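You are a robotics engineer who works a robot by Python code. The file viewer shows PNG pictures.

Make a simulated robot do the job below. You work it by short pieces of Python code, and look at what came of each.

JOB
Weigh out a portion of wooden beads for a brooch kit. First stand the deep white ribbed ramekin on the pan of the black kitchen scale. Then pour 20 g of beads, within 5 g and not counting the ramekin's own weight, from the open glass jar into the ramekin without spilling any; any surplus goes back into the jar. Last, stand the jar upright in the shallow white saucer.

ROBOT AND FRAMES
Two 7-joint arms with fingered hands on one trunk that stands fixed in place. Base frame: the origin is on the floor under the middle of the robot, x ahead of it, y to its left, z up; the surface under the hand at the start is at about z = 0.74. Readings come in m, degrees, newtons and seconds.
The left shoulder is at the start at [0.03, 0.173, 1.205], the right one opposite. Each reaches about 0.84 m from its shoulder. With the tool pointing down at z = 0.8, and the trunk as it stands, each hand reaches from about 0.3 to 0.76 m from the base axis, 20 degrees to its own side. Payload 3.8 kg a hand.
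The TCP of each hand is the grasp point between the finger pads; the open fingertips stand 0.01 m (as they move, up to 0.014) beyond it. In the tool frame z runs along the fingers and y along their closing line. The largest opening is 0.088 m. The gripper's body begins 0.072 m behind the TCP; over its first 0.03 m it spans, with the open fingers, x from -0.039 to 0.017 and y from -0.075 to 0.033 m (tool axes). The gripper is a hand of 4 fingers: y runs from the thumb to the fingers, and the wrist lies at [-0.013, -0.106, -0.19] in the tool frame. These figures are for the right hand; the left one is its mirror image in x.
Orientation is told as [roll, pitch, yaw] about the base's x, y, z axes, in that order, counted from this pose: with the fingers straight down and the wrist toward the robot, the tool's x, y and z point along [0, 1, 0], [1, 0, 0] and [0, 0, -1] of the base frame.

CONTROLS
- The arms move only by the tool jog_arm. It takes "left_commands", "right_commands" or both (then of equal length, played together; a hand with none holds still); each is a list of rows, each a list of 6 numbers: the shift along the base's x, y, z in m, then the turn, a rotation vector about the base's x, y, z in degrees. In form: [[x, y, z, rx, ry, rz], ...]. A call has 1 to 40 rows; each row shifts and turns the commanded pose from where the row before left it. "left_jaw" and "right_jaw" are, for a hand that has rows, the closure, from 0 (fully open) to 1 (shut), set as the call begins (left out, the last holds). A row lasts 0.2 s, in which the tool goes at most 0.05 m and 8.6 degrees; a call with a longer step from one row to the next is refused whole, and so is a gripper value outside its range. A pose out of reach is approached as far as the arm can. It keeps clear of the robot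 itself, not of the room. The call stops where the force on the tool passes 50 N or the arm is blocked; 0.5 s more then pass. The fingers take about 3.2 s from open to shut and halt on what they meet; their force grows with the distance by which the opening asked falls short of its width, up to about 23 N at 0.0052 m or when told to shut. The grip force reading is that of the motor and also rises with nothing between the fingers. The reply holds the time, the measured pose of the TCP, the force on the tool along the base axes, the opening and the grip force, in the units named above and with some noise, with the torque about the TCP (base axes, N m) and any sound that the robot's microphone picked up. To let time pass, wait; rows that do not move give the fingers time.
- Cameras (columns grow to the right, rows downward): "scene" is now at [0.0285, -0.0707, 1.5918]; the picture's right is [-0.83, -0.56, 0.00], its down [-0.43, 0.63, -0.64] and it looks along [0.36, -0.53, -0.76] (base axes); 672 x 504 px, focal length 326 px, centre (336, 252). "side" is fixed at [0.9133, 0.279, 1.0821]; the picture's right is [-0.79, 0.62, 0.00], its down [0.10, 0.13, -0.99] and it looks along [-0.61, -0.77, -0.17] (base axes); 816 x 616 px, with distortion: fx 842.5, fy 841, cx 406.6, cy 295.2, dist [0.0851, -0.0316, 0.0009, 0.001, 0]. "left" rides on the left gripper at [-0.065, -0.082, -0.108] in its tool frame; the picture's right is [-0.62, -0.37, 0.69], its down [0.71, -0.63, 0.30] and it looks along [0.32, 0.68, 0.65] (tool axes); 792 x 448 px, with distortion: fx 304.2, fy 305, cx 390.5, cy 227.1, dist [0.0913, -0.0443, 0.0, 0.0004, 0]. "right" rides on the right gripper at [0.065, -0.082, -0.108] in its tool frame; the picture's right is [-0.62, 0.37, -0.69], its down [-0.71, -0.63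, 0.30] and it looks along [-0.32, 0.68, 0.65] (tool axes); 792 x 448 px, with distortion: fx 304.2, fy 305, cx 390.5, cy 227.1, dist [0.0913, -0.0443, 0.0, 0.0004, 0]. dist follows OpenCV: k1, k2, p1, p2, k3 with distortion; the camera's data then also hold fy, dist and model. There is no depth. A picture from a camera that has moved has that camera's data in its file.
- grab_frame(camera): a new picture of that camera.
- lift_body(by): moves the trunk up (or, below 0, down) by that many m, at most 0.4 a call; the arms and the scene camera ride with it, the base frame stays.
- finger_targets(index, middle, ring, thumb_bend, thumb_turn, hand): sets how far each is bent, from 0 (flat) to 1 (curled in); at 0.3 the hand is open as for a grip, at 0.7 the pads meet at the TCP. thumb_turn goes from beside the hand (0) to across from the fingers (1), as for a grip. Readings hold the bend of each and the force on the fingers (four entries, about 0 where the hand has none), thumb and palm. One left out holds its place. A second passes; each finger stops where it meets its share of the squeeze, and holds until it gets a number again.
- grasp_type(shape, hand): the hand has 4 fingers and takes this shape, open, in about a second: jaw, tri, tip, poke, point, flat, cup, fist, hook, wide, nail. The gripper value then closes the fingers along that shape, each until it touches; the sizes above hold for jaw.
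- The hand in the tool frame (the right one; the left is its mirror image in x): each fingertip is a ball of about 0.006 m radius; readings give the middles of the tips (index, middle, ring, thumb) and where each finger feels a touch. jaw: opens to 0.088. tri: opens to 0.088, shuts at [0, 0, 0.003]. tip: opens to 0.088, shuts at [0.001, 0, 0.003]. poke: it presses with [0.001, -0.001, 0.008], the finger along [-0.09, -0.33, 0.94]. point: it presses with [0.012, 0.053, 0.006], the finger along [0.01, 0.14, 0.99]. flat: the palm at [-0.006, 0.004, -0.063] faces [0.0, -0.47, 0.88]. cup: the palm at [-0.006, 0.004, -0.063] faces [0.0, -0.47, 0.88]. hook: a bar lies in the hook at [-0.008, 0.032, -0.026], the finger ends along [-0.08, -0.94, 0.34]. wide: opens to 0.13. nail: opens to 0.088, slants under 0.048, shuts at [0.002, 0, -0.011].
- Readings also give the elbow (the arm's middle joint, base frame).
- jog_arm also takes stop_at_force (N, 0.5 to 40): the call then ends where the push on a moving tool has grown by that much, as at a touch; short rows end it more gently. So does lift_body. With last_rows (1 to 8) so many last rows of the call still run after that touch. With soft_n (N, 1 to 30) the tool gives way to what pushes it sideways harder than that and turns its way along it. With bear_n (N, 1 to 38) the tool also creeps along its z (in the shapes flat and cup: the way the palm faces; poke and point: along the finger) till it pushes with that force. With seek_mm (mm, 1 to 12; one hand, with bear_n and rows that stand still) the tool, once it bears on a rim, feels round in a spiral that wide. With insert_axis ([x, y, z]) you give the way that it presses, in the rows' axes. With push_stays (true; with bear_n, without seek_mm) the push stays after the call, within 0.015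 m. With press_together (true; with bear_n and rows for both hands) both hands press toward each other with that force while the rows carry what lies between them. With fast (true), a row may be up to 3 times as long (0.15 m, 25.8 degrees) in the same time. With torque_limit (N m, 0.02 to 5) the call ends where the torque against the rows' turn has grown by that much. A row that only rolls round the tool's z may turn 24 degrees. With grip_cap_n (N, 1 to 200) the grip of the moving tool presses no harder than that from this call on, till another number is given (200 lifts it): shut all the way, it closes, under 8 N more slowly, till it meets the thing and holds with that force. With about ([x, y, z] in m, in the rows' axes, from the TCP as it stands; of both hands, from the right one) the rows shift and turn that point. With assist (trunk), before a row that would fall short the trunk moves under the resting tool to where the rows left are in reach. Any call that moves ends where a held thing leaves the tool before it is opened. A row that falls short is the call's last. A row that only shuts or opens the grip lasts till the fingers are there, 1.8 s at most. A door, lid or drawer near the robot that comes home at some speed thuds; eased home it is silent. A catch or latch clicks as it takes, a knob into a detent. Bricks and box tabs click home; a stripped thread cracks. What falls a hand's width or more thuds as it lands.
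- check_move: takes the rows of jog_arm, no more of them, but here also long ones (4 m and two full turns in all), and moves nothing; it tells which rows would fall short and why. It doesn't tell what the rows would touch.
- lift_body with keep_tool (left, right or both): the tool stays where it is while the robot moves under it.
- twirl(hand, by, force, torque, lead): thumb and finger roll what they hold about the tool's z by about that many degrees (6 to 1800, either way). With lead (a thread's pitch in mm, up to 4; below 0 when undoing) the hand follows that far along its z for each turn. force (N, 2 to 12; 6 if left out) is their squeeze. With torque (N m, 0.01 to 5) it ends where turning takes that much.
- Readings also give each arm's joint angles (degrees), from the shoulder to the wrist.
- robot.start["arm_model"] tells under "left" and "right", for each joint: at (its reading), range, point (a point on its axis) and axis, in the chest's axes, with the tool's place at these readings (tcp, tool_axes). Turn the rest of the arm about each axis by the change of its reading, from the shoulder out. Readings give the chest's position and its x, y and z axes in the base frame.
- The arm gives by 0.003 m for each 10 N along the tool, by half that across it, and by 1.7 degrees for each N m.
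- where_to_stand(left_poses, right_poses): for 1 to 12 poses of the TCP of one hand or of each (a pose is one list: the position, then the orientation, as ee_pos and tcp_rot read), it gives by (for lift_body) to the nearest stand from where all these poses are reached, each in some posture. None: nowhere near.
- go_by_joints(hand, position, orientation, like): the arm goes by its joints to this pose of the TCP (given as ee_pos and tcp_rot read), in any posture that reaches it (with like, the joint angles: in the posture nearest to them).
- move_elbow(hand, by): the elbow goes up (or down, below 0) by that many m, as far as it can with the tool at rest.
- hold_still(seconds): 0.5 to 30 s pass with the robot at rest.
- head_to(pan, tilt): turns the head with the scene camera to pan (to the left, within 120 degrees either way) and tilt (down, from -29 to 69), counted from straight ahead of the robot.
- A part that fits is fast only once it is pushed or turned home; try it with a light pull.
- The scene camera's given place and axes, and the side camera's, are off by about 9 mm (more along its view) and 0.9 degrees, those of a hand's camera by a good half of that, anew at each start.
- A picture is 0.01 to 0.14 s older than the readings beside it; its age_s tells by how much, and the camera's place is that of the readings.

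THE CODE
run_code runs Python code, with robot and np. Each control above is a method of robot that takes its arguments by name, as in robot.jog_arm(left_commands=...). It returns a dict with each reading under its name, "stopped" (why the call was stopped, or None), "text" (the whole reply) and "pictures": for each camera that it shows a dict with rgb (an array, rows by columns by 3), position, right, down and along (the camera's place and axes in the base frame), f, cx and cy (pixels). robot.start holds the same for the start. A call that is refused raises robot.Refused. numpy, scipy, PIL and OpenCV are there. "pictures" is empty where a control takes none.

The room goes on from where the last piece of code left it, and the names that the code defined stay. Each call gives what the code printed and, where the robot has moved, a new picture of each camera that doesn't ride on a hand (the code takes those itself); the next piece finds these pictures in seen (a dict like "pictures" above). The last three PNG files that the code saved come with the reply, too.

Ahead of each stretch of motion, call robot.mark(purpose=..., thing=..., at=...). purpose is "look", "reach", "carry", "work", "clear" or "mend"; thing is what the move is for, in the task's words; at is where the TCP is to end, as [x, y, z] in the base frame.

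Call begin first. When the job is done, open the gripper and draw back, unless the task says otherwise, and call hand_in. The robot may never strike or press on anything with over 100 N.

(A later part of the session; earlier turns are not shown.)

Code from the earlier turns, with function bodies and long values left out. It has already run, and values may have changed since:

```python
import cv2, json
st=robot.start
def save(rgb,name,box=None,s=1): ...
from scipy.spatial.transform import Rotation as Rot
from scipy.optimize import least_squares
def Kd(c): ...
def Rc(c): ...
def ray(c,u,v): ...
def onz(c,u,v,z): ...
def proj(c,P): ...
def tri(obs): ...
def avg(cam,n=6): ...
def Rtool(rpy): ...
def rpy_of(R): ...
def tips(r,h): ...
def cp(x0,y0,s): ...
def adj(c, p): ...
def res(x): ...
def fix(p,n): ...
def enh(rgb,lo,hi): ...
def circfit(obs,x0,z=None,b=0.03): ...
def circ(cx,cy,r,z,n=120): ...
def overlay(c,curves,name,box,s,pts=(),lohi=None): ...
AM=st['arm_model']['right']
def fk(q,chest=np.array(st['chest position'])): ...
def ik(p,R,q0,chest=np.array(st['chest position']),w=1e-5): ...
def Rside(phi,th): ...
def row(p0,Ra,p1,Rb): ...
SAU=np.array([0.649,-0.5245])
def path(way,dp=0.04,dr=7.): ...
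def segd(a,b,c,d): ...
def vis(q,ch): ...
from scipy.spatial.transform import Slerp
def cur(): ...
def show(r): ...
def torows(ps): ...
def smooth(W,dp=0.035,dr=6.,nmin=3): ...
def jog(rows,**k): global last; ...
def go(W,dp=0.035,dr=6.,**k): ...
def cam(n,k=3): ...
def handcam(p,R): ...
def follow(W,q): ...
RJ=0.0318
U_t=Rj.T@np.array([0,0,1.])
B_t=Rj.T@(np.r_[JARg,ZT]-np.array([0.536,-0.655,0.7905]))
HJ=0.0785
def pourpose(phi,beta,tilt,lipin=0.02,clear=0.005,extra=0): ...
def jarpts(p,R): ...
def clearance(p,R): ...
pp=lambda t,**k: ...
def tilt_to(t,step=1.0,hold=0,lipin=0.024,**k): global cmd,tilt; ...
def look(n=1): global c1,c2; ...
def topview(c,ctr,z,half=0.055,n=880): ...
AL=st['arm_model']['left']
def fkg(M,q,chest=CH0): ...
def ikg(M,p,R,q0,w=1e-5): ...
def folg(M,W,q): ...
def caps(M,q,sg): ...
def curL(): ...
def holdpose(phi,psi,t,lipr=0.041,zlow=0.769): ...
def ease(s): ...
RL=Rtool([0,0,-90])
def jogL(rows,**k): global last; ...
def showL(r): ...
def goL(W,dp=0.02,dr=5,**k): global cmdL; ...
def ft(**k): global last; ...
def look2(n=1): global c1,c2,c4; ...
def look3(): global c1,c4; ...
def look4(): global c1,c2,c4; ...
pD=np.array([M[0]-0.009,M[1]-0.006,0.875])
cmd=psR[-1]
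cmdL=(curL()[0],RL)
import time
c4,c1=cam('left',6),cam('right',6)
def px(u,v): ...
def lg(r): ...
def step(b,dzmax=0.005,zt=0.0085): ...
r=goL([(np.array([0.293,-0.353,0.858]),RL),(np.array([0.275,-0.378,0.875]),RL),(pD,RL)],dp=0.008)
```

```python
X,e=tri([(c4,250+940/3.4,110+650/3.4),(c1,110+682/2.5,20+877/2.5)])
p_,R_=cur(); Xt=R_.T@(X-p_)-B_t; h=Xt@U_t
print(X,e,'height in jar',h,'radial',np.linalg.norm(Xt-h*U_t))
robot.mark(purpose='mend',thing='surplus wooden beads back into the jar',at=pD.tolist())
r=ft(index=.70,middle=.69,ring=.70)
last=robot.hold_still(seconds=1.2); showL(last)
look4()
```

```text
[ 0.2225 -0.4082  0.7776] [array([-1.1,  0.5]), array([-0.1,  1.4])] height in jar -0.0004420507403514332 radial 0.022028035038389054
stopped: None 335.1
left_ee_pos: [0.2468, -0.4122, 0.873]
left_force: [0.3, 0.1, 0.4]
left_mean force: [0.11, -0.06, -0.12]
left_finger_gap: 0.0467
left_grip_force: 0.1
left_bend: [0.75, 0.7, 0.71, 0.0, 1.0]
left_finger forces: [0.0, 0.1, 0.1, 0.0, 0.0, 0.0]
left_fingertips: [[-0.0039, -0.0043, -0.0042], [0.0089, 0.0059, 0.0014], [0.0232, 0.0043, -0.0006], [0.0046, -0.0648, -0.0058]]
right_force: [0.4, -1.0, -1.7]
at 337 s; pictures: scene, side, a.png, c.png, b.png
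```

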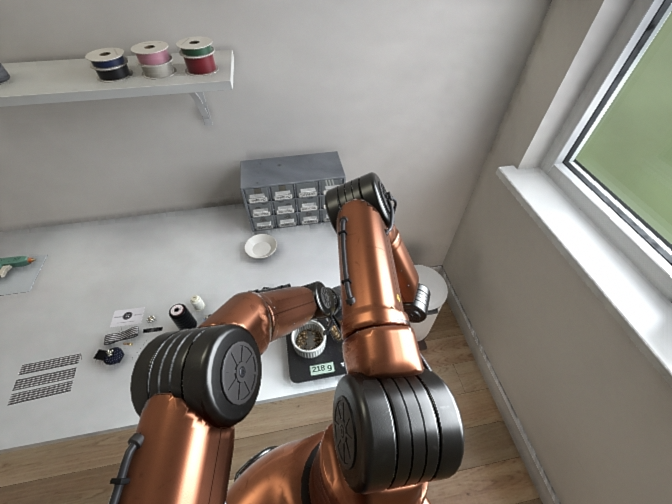

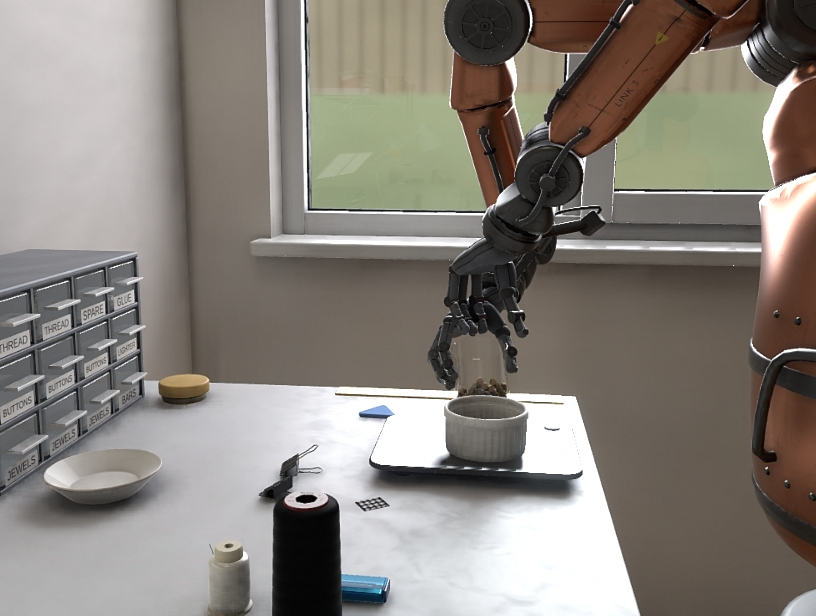

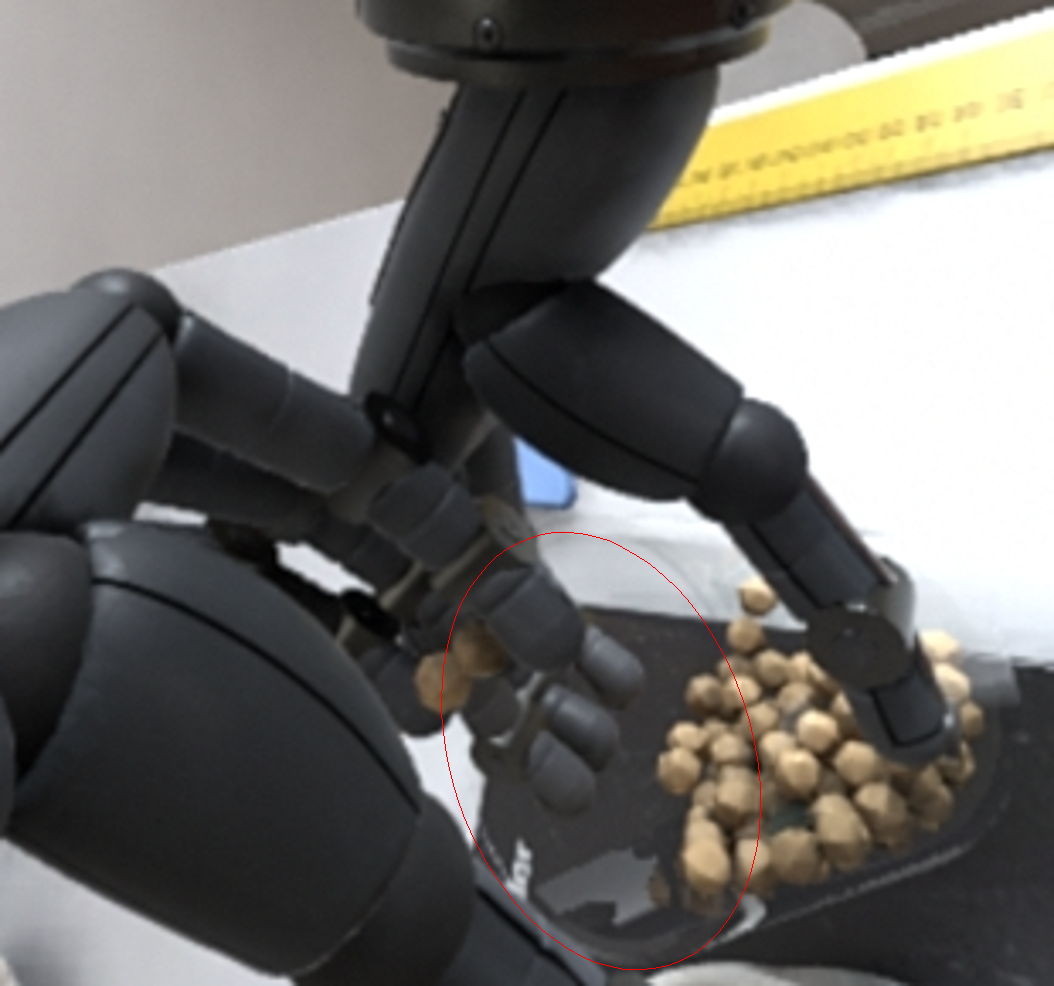

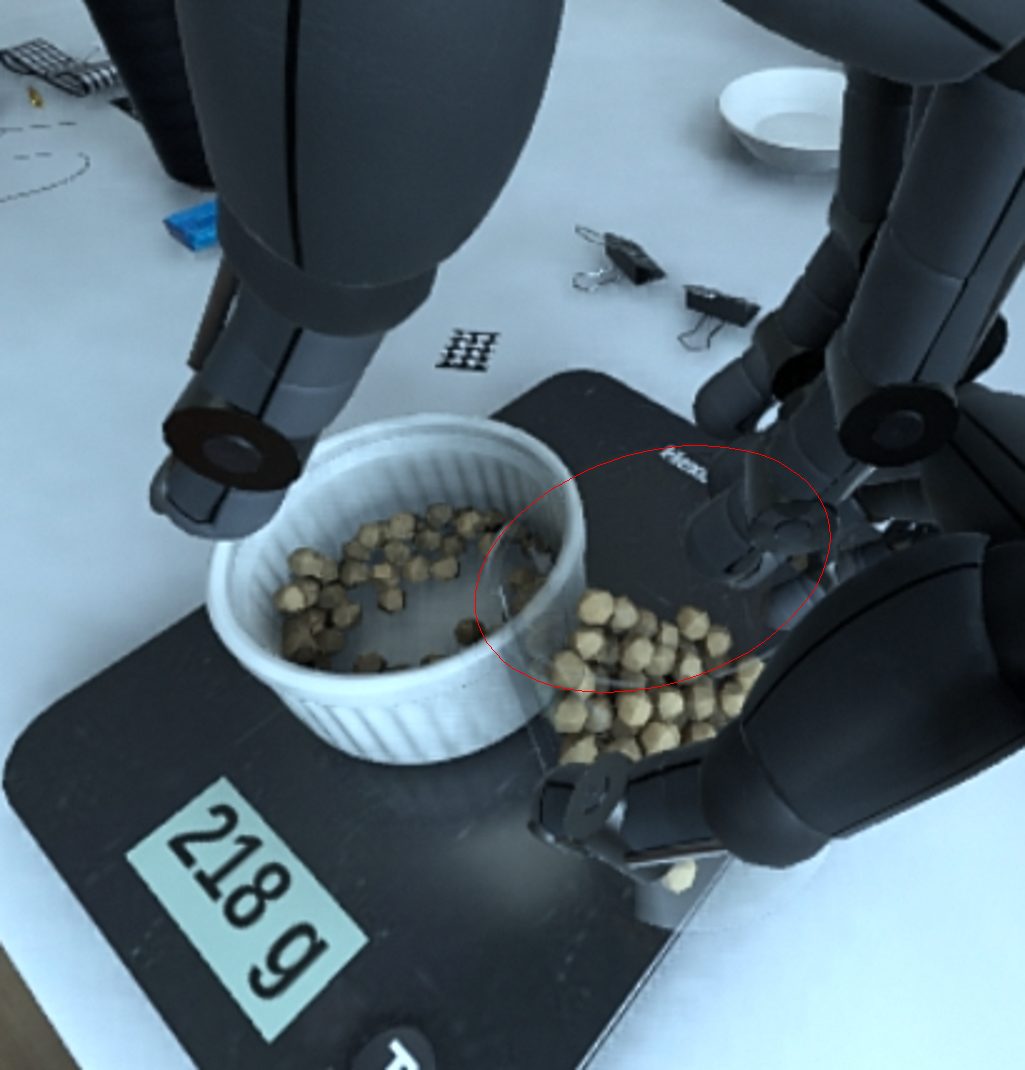

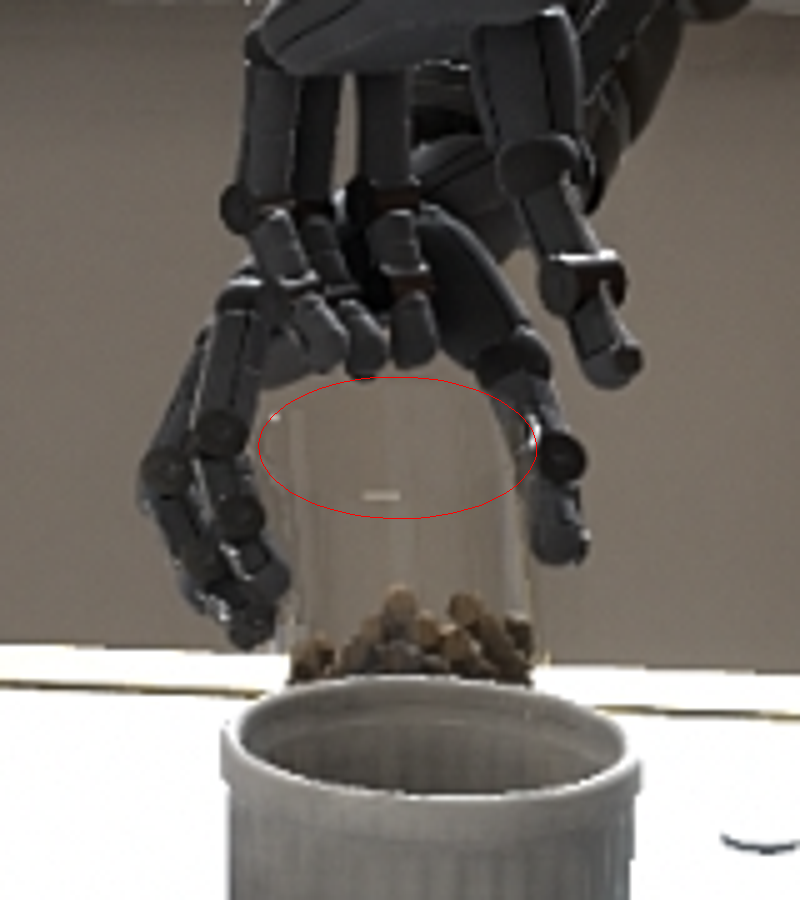

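```python
c4,c1,c2=cam('left',3),cam('right',3),cam('side',3)
J=jarpts(*cur())
overlay(c4,[J[0],J[-1]],'a.png',(300,200,620,448),3.2)
overlay(c1,[J[0],J[-1]],'c.png',(110,20,520,448),2.5)
overlay(c2,[],'b.png',(340,340,620,500),4)
pts=[(110+u/2.5,20+v/2.5) for u,v in [(208,595),(235,655),(330,692),(440,680),(586,520),(560,460),(500,422),(420,413),(340,428)]]
x,e=circfit([(c1,pts)],[0.307,-0.339,0.044],z=0.804); print(x,e)
print('edge distance',(np.array([0.3293,-0.2856])-x[:2])@[0.728,0.686])
print(cmd,cur())
```

```text
[ 0.3051 -0.3453  0.0449] [ 0.7 -0.6  0.3 -0.2 -0.3  0.5  0.2  0.1 -1. ]
edge distance 0.05862117846977747
(array([ 0.252 , -0.4085,  0.8241]), array([[ 0.3672,  0.8969,  0.2463],
       [ 0.6091, -0.432 ,  0.6651],
       [ 0.703 , -0.0943, -0.7049]])) (array([ 0.2537, -0.4065,  0.8223]), array([[ 0.4059,  0.875 ,  0.2639],
       [ 0.6011, -0.4731,  0.6441],
       [ 0.6885, -0.1028, -0.7179]]))
at 337 s; pictures: a.png, c.png, b.png
```

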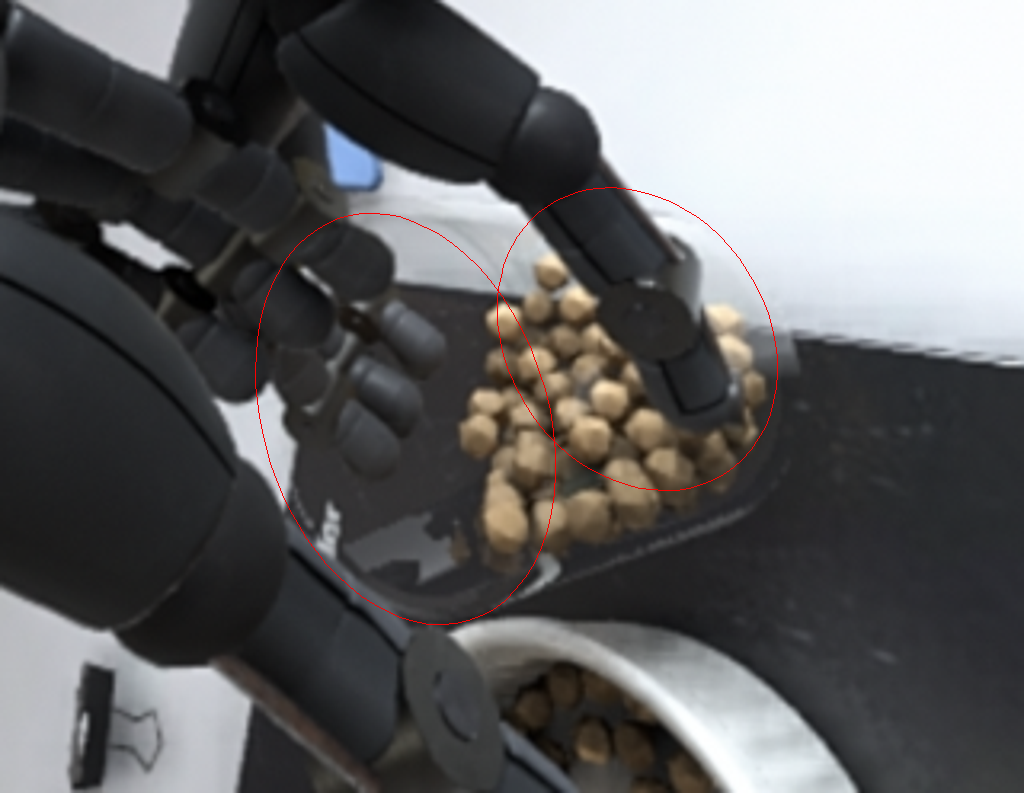

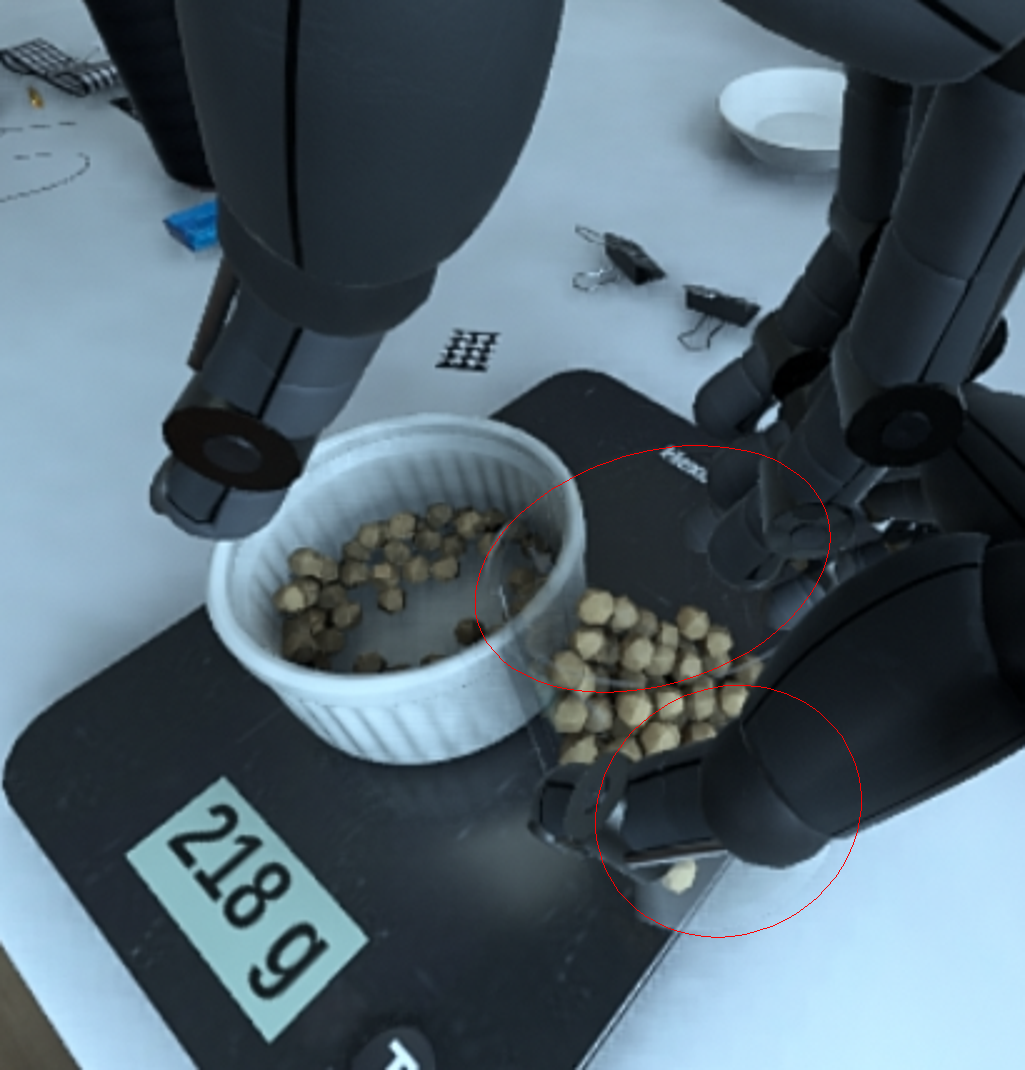

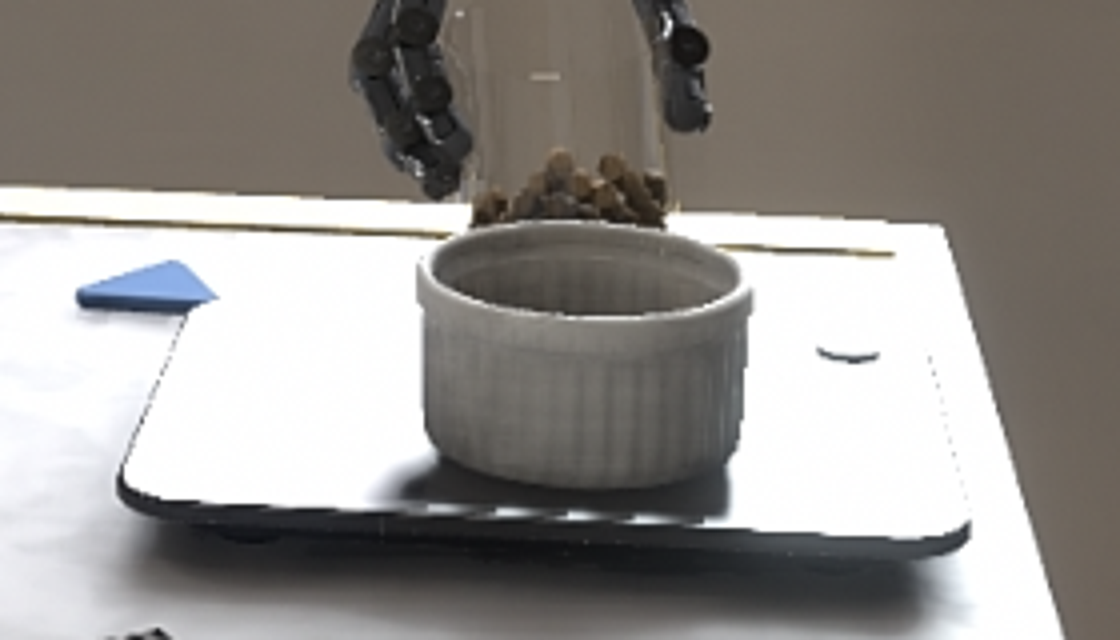

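```python
print(st['left_tcp_rot'],SAU)
RL0=Rtool(st['left_tcp_rot'])
def mixR(Ra,Rb,t): return Slerp([0,1],Rot.from_matrix([Ra,Rb]))([t]).as_matrix()[0]
RLe=Rtool([0,0,-40])
WL=[(np.array([0.262,-0.375,0.897]),RL),(np.array([0.33,-0.2,0.98]),mixR(RL,RLe,0.45)),(np.array([0.40,0.0,1.02]),RLe)]
psL=smooth([cmdL]+WL,0.03,5)
def upright(phi,xy,zb):
    R=Rside(phi,30); return (np.r_[xy[0],xy[1],zb]-R@B_t,R)
WR=[upright(58,(0.262,-0.432),0.812),upright(35,(0.40,-0.48),0.835),upright(6,(0.60,-0.518),0.815),upright(0,SAU,0.782)]
psR=smooth([cmd]+WR,0.022,4)
rl,rr=torows(psL),torows(psR)
d=6; rr=[[0.]*6]*d+rr; n=max(len(rl),len(rr)); rl+= [[0.]*6]*(n-len(rl)); rr+=[[0.]*6]*(n-len(rr))
print(n,max(np.linalg.norm(x[:3]) for x in rl),max(np.linalg.norm(x[:3]) for x in rr),max(np.linalg.norm(x[3:]) for x in rr))
print(robot.check_move(left_commands=rl,right_commands=rr)['text'])
ql,qr=np.array(last['left_joint angles']),np.array(last['right_joint angles'])
for i in range(n+1):
    a=psL[min(i,len(psL)-1)];b=psR[int(np.clip(i-d,0,len(psR)-1))]
    ql,e1=ikg(AL,*a,ql);qr,e2=ikg(AM,*b,qr)
    dmin=min(segd(x[0],x[1],y[0],y[1])-x[2]-y[2] for x in caps(AL,ql,-1) for y in caps(AM,qr,1))
    J=np.vstack(jarpts(*b)); F=b[0]+np.array(last['right_fingertips'])@b[1].T
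    def dr_(P): return np.hypot(np.maximum(np.linalg.norm(P[:,:2]-[0.306,-0.343],axis=1)-0.045,0),np.maximum(P[:,2]-0.806,0)).min()
    if i%2==0: print(i,np.round(b[0],3),round(dmin,3),round(dr_(J),3),round(dr_(F),3),round(e1,4),round(e2,4),np.round(qr))
```

```text
[0.0, 0.0, 0.0] [ 0.649  -0.5245]
32 0.029496091921161777 0.025980021152439792 3.870231003431605
every row is in reach
left fingertips at the last pose, as now bent (base frame): [[0.401, -0.008, 1.016], [0.411, 0.002, 1.015], [0.419, 0.014, 1.019], [0.352, 0.045, 1.025]]
right fingertips at the last pose, as now bent (base frame): [[0.659, -0.557, 0.832], [0.652, -0.559, 0.82], [0.642, -0.556, 0.808], [0.659, -0.487, 0.83]]
0 [ 0.252 -0.408  0.824] 0.028 0.016 0.037 0.0 0.0 [ 45.  66. -42. 110. -75. -81.  61.]
2 [ 0.252 -0.408  0.824] 0.039 0.016 0.037 0.0 0.0 [ 45.  66. -42. 110. -75. -81.  61.]
4 [ 0.252 -0.408  0.824] 0.08 0.016 0.037 0.0 0.0 [ 45.  66. -42. 110. -75. -81.  61.]
6 [ 0.252 -0.408  0.824] 0.098 0.016 0.037 0.0 0.0 [ 45.  66. -42. 110. -75. -81.  61.]
8 [ 0.253 -0.412  0.834] 0.098 0.02 0.046 0.0 0.0 [ 47.  66. -41. 110. -77. -84.  63.]
10 [ 0.258 -0.421  0.852] 0.098 0.023 0.065 0.0 0.0 [ 51.  65. -40. 108. -78. -89.  66.]
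12 [ 0.268 -0.431  0.864] 0.098 0.025 0.076 0.0 0.0 [ 53.  65. -37. 106. -77. -92.  70.]
14 [ 0.298 -0.445  0.873] 0.098 0.034 0.078 0.0 0.0 [ 51.  63. -35. 108. -70. -89.  73.]
16 [ 0.344 -0.46   0.881] 0.098 0.055 0.088 0.0 0.0 [ 48.  60. -32. 108. -62. -83.  77.]
18 [ 0.392 -0.474  0.884] 0.098 0.086 0.11 0.0 0.0 [ 44.  60. -28. 107. -52. -77.  79.]
20 [ 0.434 -0.485  0.884] 0.098 0.117 0.137 0.0 0.0 [ 41.  60. -25. 104. -43. -71.  80.]
22 [ 0.477 -0.494  0.882] 0.098 0.152 0.17 0.0 0.0 [ 38.  61. -23. 100. -33. -65.  80.]
24 [ 0.52  -0.503  0.878] 0.098 0.189 0.208 0.0 0.0 [ 35.  64. -20.  94. -23. -58.  78.]
26 [ 0.561 -0.51   0.872] 0.098 0.226 0.247 0.0 0.0 [ 32.  67. -19.  86. -11. -52.  76.]
28 [ 0.601 -0.517  0.865] 0.098 0.262 0.285 0.0 0.0 [ 29.  72. -19.  76.   2. -45.  71.]
30 [ 0.637 -0.522  0.846] 0.098 0.295 0.319 0.0 0.0 [ 27.  80. -19.  61.  14. -37.  65.]
32 [ 0.654 -0.524  0.831] 0.098 0.311 0.335 0.0 0.0 [ 27.  86. -20.  51.  22. -33.  60.]
at 337 s; pictures: scene, side
```

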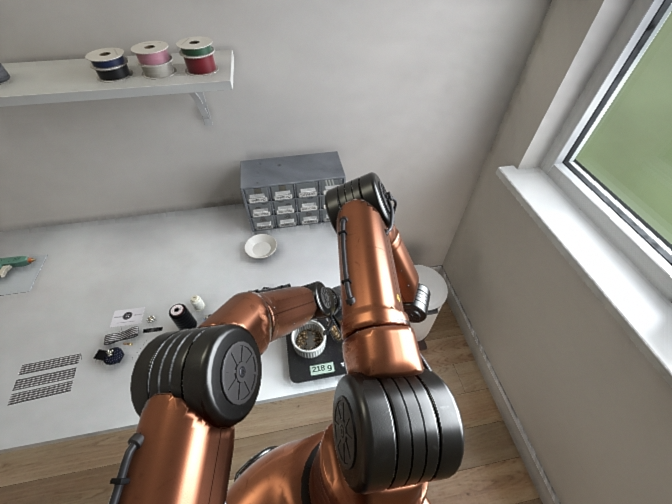

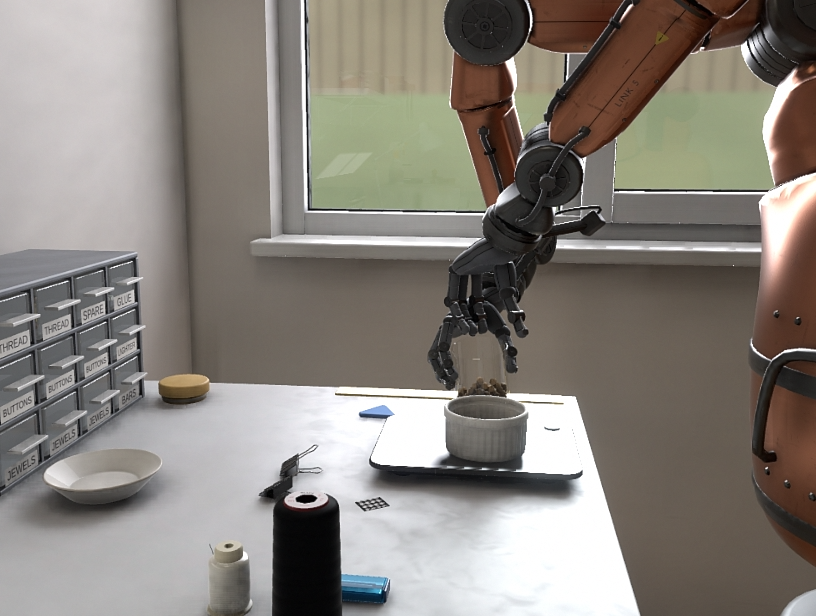

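```python
robot.mark(purpose='clear',thing='wooden beads (left hand draws back)',at=WL[-1][0].tolist())
r=goL(WL,dp=0.035,dr=6,left_jaw=0.0); showL(r)
assert r['stopped'] is None
robot.mark(purpose='carry',thing='open glass jar to the shallow white saucer',at=upright(0,SAU,0.747)[0].tolist())
r=go(WR,dp=0.024,dr=4); cmd=WR[-1]; show(r)
p_,R_=cur(); print('axis',R_@U_t,'base',p_+R_@B_t)
c1,c2,c3,c4=cam('right',4),cam('side',6),cam('scene',4),cam('left',3)
J=jarpts(*cur()); th=np.linspace(0,2*np.pi,90)
ring=lambda c,r,z: np.c_[c[0]+r*np.cos(th),c[1]+r*np.sin(th),np.full(90,z)]
cur_=[J[0],J[-1],ring(SAU,0.054,0.764),ring(SAU,0.031,0.747)]
overlay(c1,cur_,'a.png',(290,170,540,420),4);overlay(c2,cur_,'b.png',(10,320,220,530),5);overlay(c2,[],'c.png',(10,320,220,530),5)
```

```text
stopped: None 340.1
left_ee_pos: [0.4, 0.0003, 1.02]
left_force: [0.5, 0.6, -0.4]
left_finger_gap: 0.0821
left_grip_force: 0.1
left_bend: [0.32, 0.3, 0.3, 0.34, 0.97]
left_finger forces: [0.1, 0.0, 0.1, 0.0, 0.0, 0.0]
left_fingertips: [[-0.0049, 0.0466, 0.0026], [0.0096, 0.0499, 0.0039], [0.023, 0.05, 0.0002], [-0.0002, -0.0491, 0.0005]]
right_force: [0.2, 0.5, -2.5]
stopped: None
clock: 345.4
right_ee_pos: [0.6531, -0.5253, 0.8316]
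right_tcp_rot: [60.1, 0.0, -89.9]
right_force: [0.5, 0.8, -2.7]
right_wrist_torque: [0.02, 0.02, -0.07]
right_finger_gap: 0.0586
right_grip_force: 15.9
right_shape: wide
right_bend: [0.44, 0.43, 0.45, 0.44, 1.0]
right_finger forces: [8.0, 5.0, 3.0, 0.0, 15.8, 0.0]
right_fingertips: [[0.0052, 0.0335, 0.0031], [-0.0091, 0.0367, 0.0032], [-0.0235, 0.0335, -0.0006], [-0.0009, -0.0359, 0.0023]]
right_touch: [[0.0044, 0.0305, 0.0018], [-0.0099, 0.0316, 0.0028], [-0.0232, 0.03, 0.0003], [-0.0013, -0.0338, -0.0025]]
right_joint angles: [27.8, 85.5, -19.1, 51.0, 21.6, -33.6, 59.4]
right_elbow: [0.3121, -0.3185, 1.1436]
right joints allow a turn about the tool's z of: [30.0, -50.0]
trunk travel left (down, up): [-0.212, 0.378]
chest position: [0.0004, -0.0015, 1.2055]
head pan, tilt: [-55.6, 49.9]
axis [-0.0017 -0.      1.    ] base [ 0.6485 -0.5253  0.7821]
at 346 s; pictures: scene, side, a.png, b.png, c.png
```

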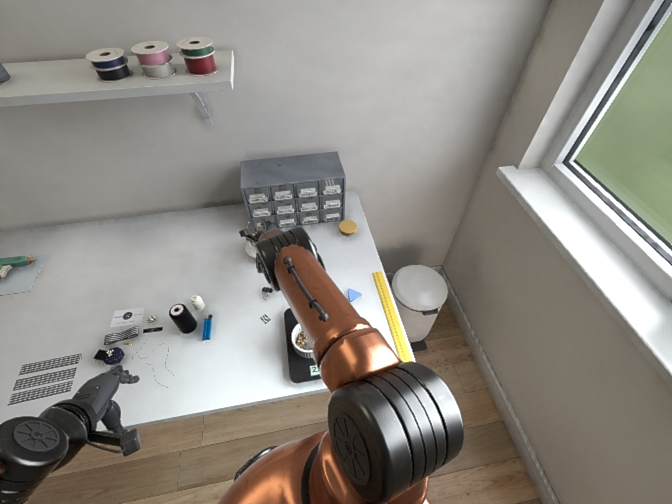

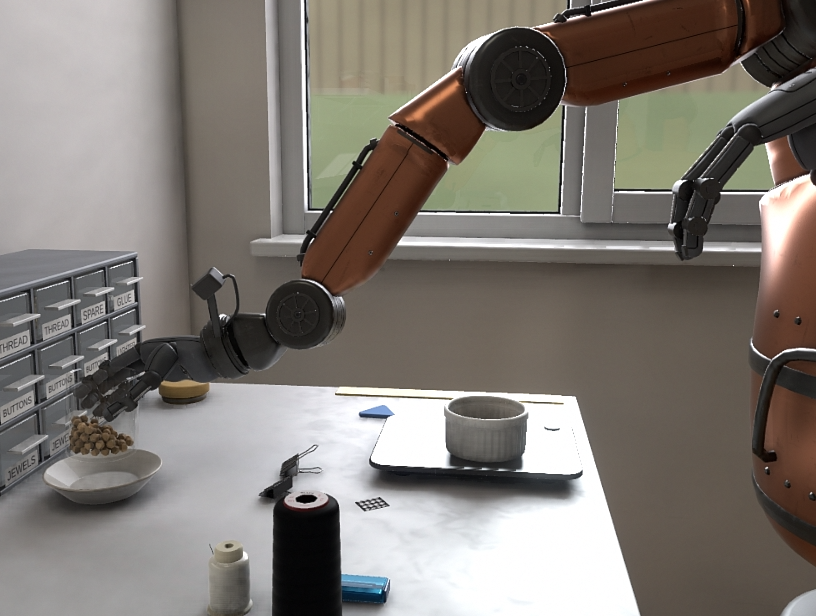

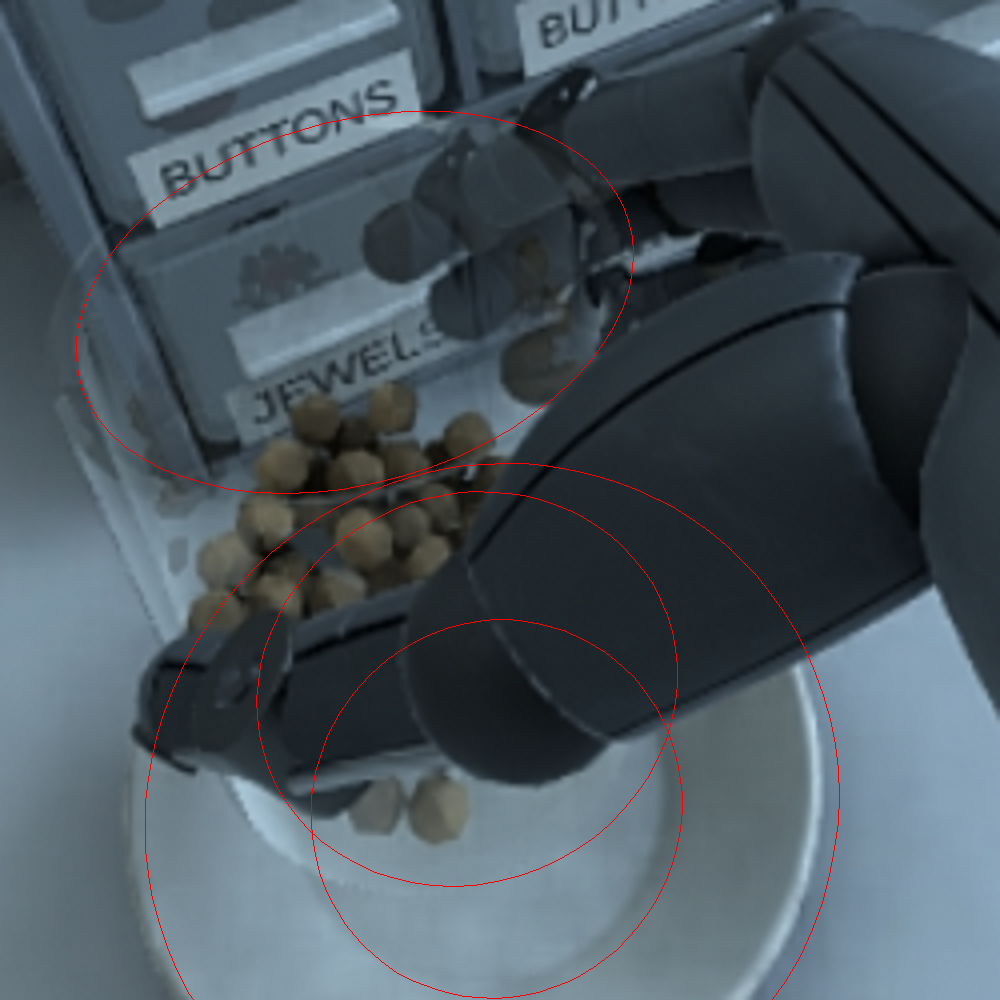

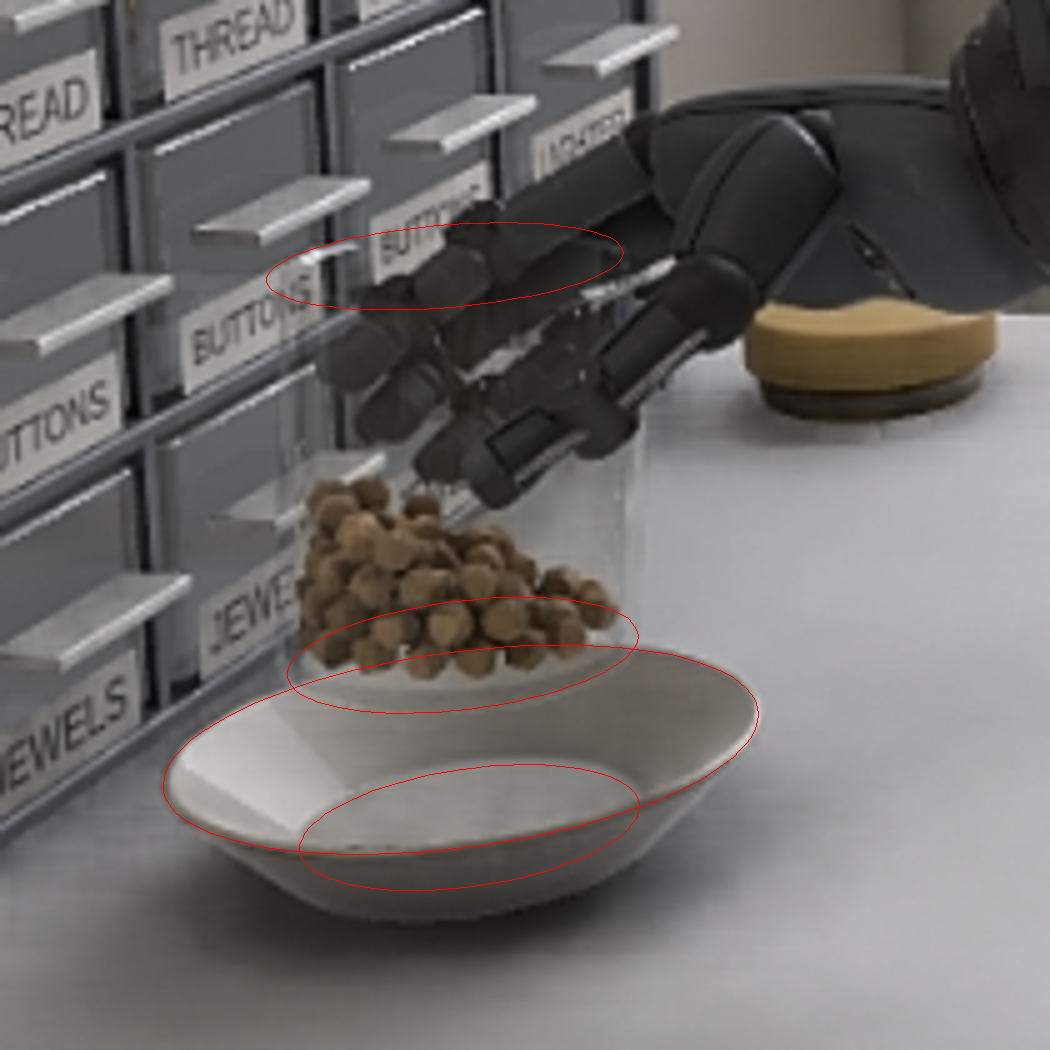

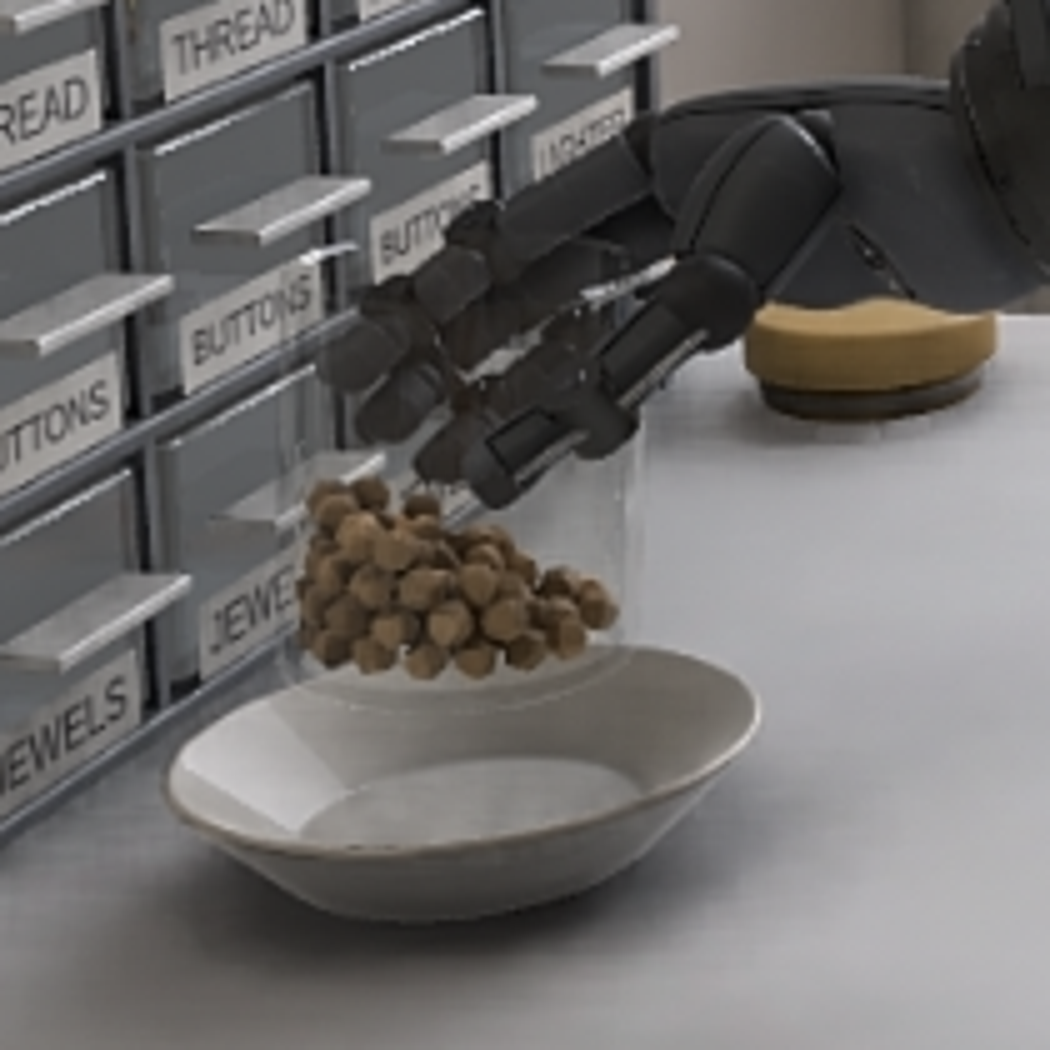

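```python
c1=cam('right',10)
overlay(c1,[],'a.png',(290,178,530,448),4,lohi=(50,190))
overlay(c2,[],'b.png',(50,350,160,480),8,lohi=(50,170))
```

```text
at 346 s; pictures: a.png, b.png
```

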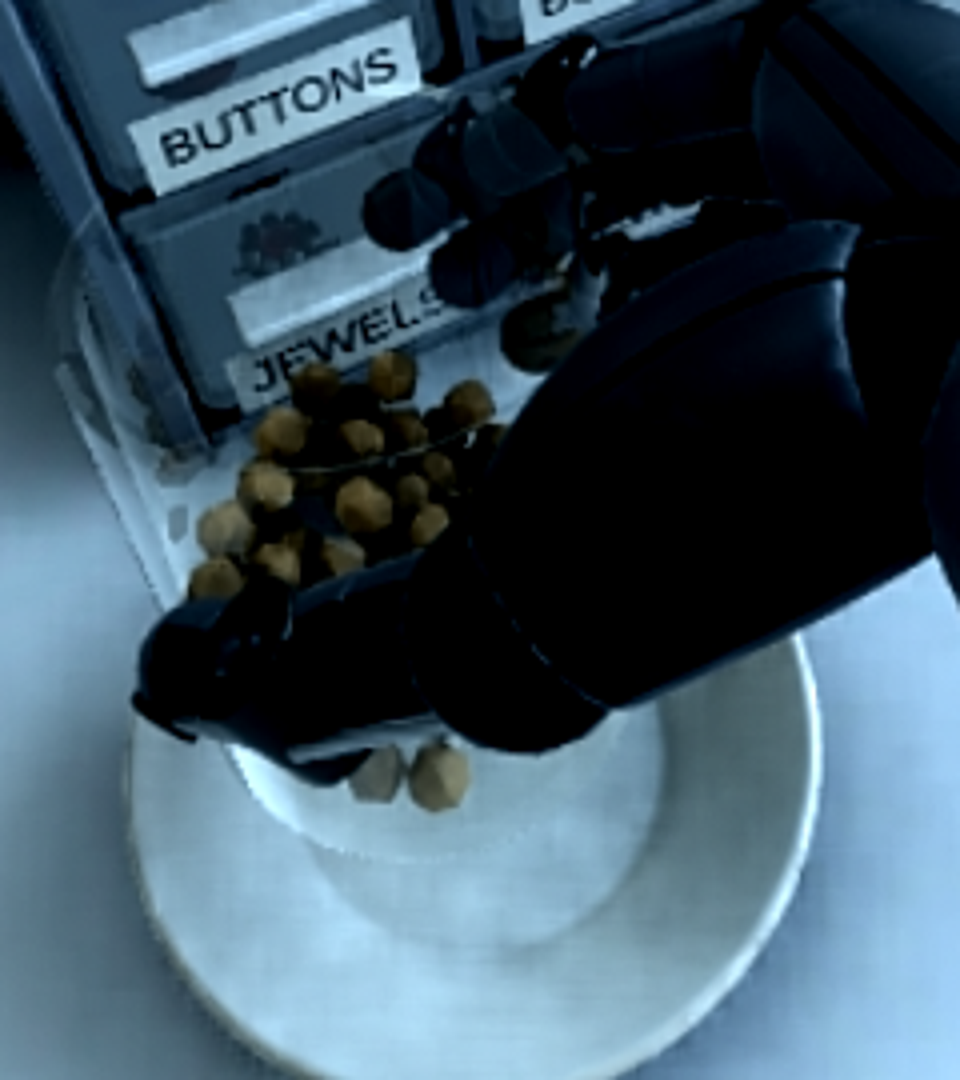

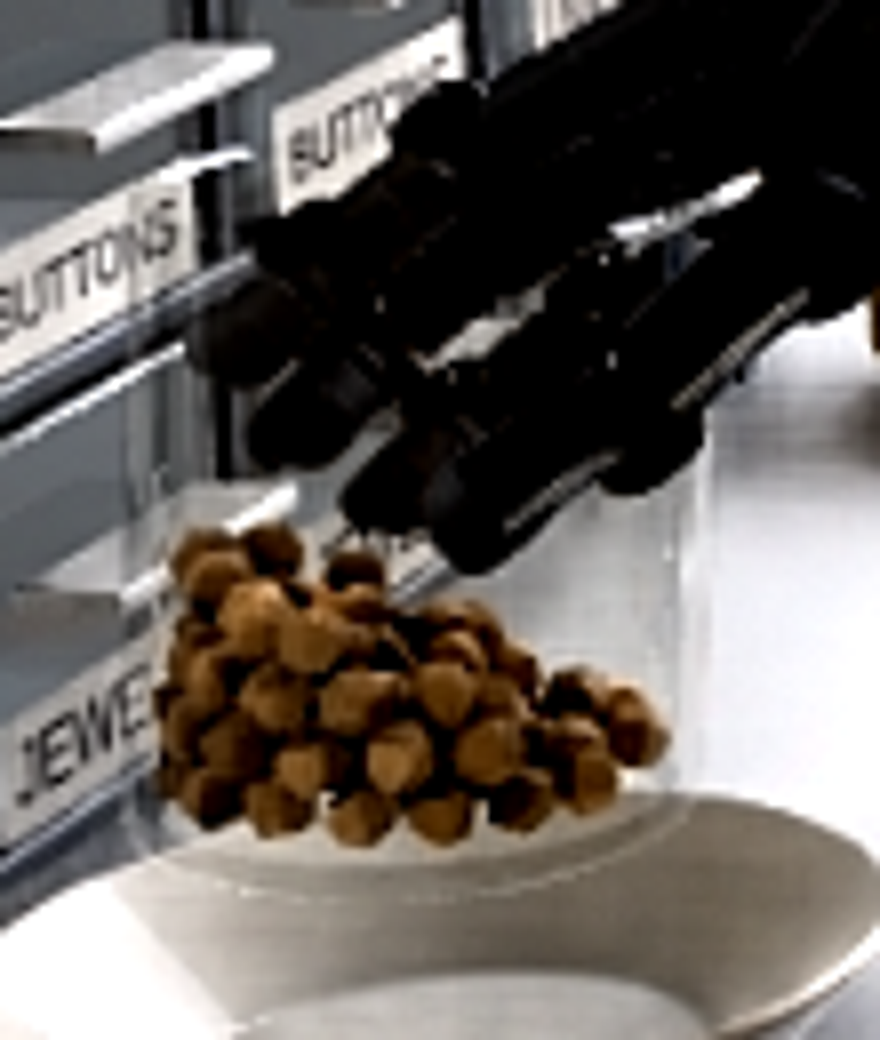

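```python
Hh=lambda L:[(290+u/4,178+v/4) for u,v in L]; Ss=lambda L:[(50+u/8,350+v/8) for u,v in L]; S5=lambda L:[(10+u/5,320+v/5) for u,v in L]
xs_,e=circfit([(c1,Hh([(122,780),(135,870),(180,975),(260,1065),(660,1063),(750,965),(805,860),(822,760),(812,680)])),(c2,S5([(163,785),(200,828),(330,857),(500,845),(650,805),(745,752),(763,715),(730,672),(660,647),(250,700),(185,745)]))],[0.649,-0.5245,0.054,0.764]); print('saucer rim',xs_,e)
xb,e=circfit([(c1,Hh([(662,760),(645,850),(600,910),(530,950),(420,950),(345,905),(312,860)])),(c2,S5([(300,835),(345,793),(430,765),(520,757),(600,767),(640,793)]))],[0.649,-0.5245,0.031,0.747]); print('saucer floor',xb,e)
def cyl(x):
    u=np.array([x[3],x[4],1.]);u/=np.linalg.norm(u);e1=np.cross([0,1,0],u);e1/=np.linalg.norm(e1);e2=np.cross(u,e1)
    t=np.linspace(0,2*np.pi,721);rg=x[5]*(np.cos(t)[:,None]*e1+np.sin(t)[:,None]*e2);return x[:3]+rg,x[:3]+u*x[6]+rg,u
def dpoly(uv,q):
    a,b=uv[:-1],uv[1:];d=b-a;t=np.clip(((q-a)*d).sum(1)/(d*d).sum(1),0,1);D=np.linalg.norm(a+t[:,None]*d-q,axis=1).min()
    return D*(1 if cv2.pointPolygonTest(uv.astype(np.float32).reshape(-1,1,2),(float(q[0]),float(q[1])),False)>=0 else -1)
def fj(x):
    b,t,u=cyl(x);r_=[]
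    for c,rg,L in [(c1,b,Hh([(245,785),(275,820),(320,847),(380,860),(440,858),(520,836),(580,795)])),(c1,t,Hh([(50,295),(65,250),(100,208),(55,370),(300,471),(380,459),(470,425)])),(c2,b,Ss([(150,855),(220,885),(300,900),(400,904),(500,895),(600,868),(670,830)]))]:
        uv=proj(c,rg); r_+=[dpoly(uv,np.array(q)) for q in L]
    for c,L in [(c1,Hh([(100,475),(150,585)])),(c2,Ss([(122,250),(121,420),(120,800),(714,470),(712,620),(705,760)]))]:
        for q in L:
            n_=np.cross(ray(c,*q),u);n_/=np.linalg.norm(n_);r_.append((abs((x[:3]-c['position'])@n_)-x[5])*1300)
    return np.r_[r_,(x[6]-HJ)*500]
s=least_squares(fj,[0.6485,-0.5253,0.782,0.001,0.001,RJ,HJ],x_scale=[.01,.01,.01,.1,.1,.01,.01]); XJ=s.x; print('jar',XJ,np.round(s.fun,1),np.degrees(XJ[3:5]))
b,t,u=cyl(XJ)
overlay(c1,[b,t,ring(xs_,xs_[2],xs_[3])],'a.png',(290,178,530,448),4,lohi=(30,190),pts=tips(last,'right'))
overlay(c2,[b,t],'b.png',(50,350,160,480),8,lohi=(20,170),pts=tips(last,'right'))
```

```text
saucer rim [ 0.6508 -0.5226  0.0537  0.7652] [-1.8 -0.1  0.8  0.3  0.3  1.9  0.7 -0.2 -0.3  1.1  0.3 -0.9 -1.  -1.1 -2.1 -2.4 -1.2 -1.2 -0.4  0.8]
saucer floor [ 0.6504 -0.5225  0.0301  0.7503] [ 0.3 -0.1  0.1  0.4  0.7 -0.  -0.7  0.2  0.3  0.1  0.4  0.2 -1.9]
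jar [ 0.6516 -0.5216  0.784  -0.0448 -0.0014  0.0318  0.0795] [-1.8 -1.6 -0.5  1.5  2.8  2.7  2.2  0.3  0.4  1.8 -0.8  0.7  0.6  0.9  0.8 -0.1 -0.9 -1.6 -2.  -1.8 -1.4  1.   1.2 -0.7 -0.4  0.1  4.   3.8  2.9  0.5] [-2.5645 -0.0822]
at 346 s; pictures: a.png, b.png
```

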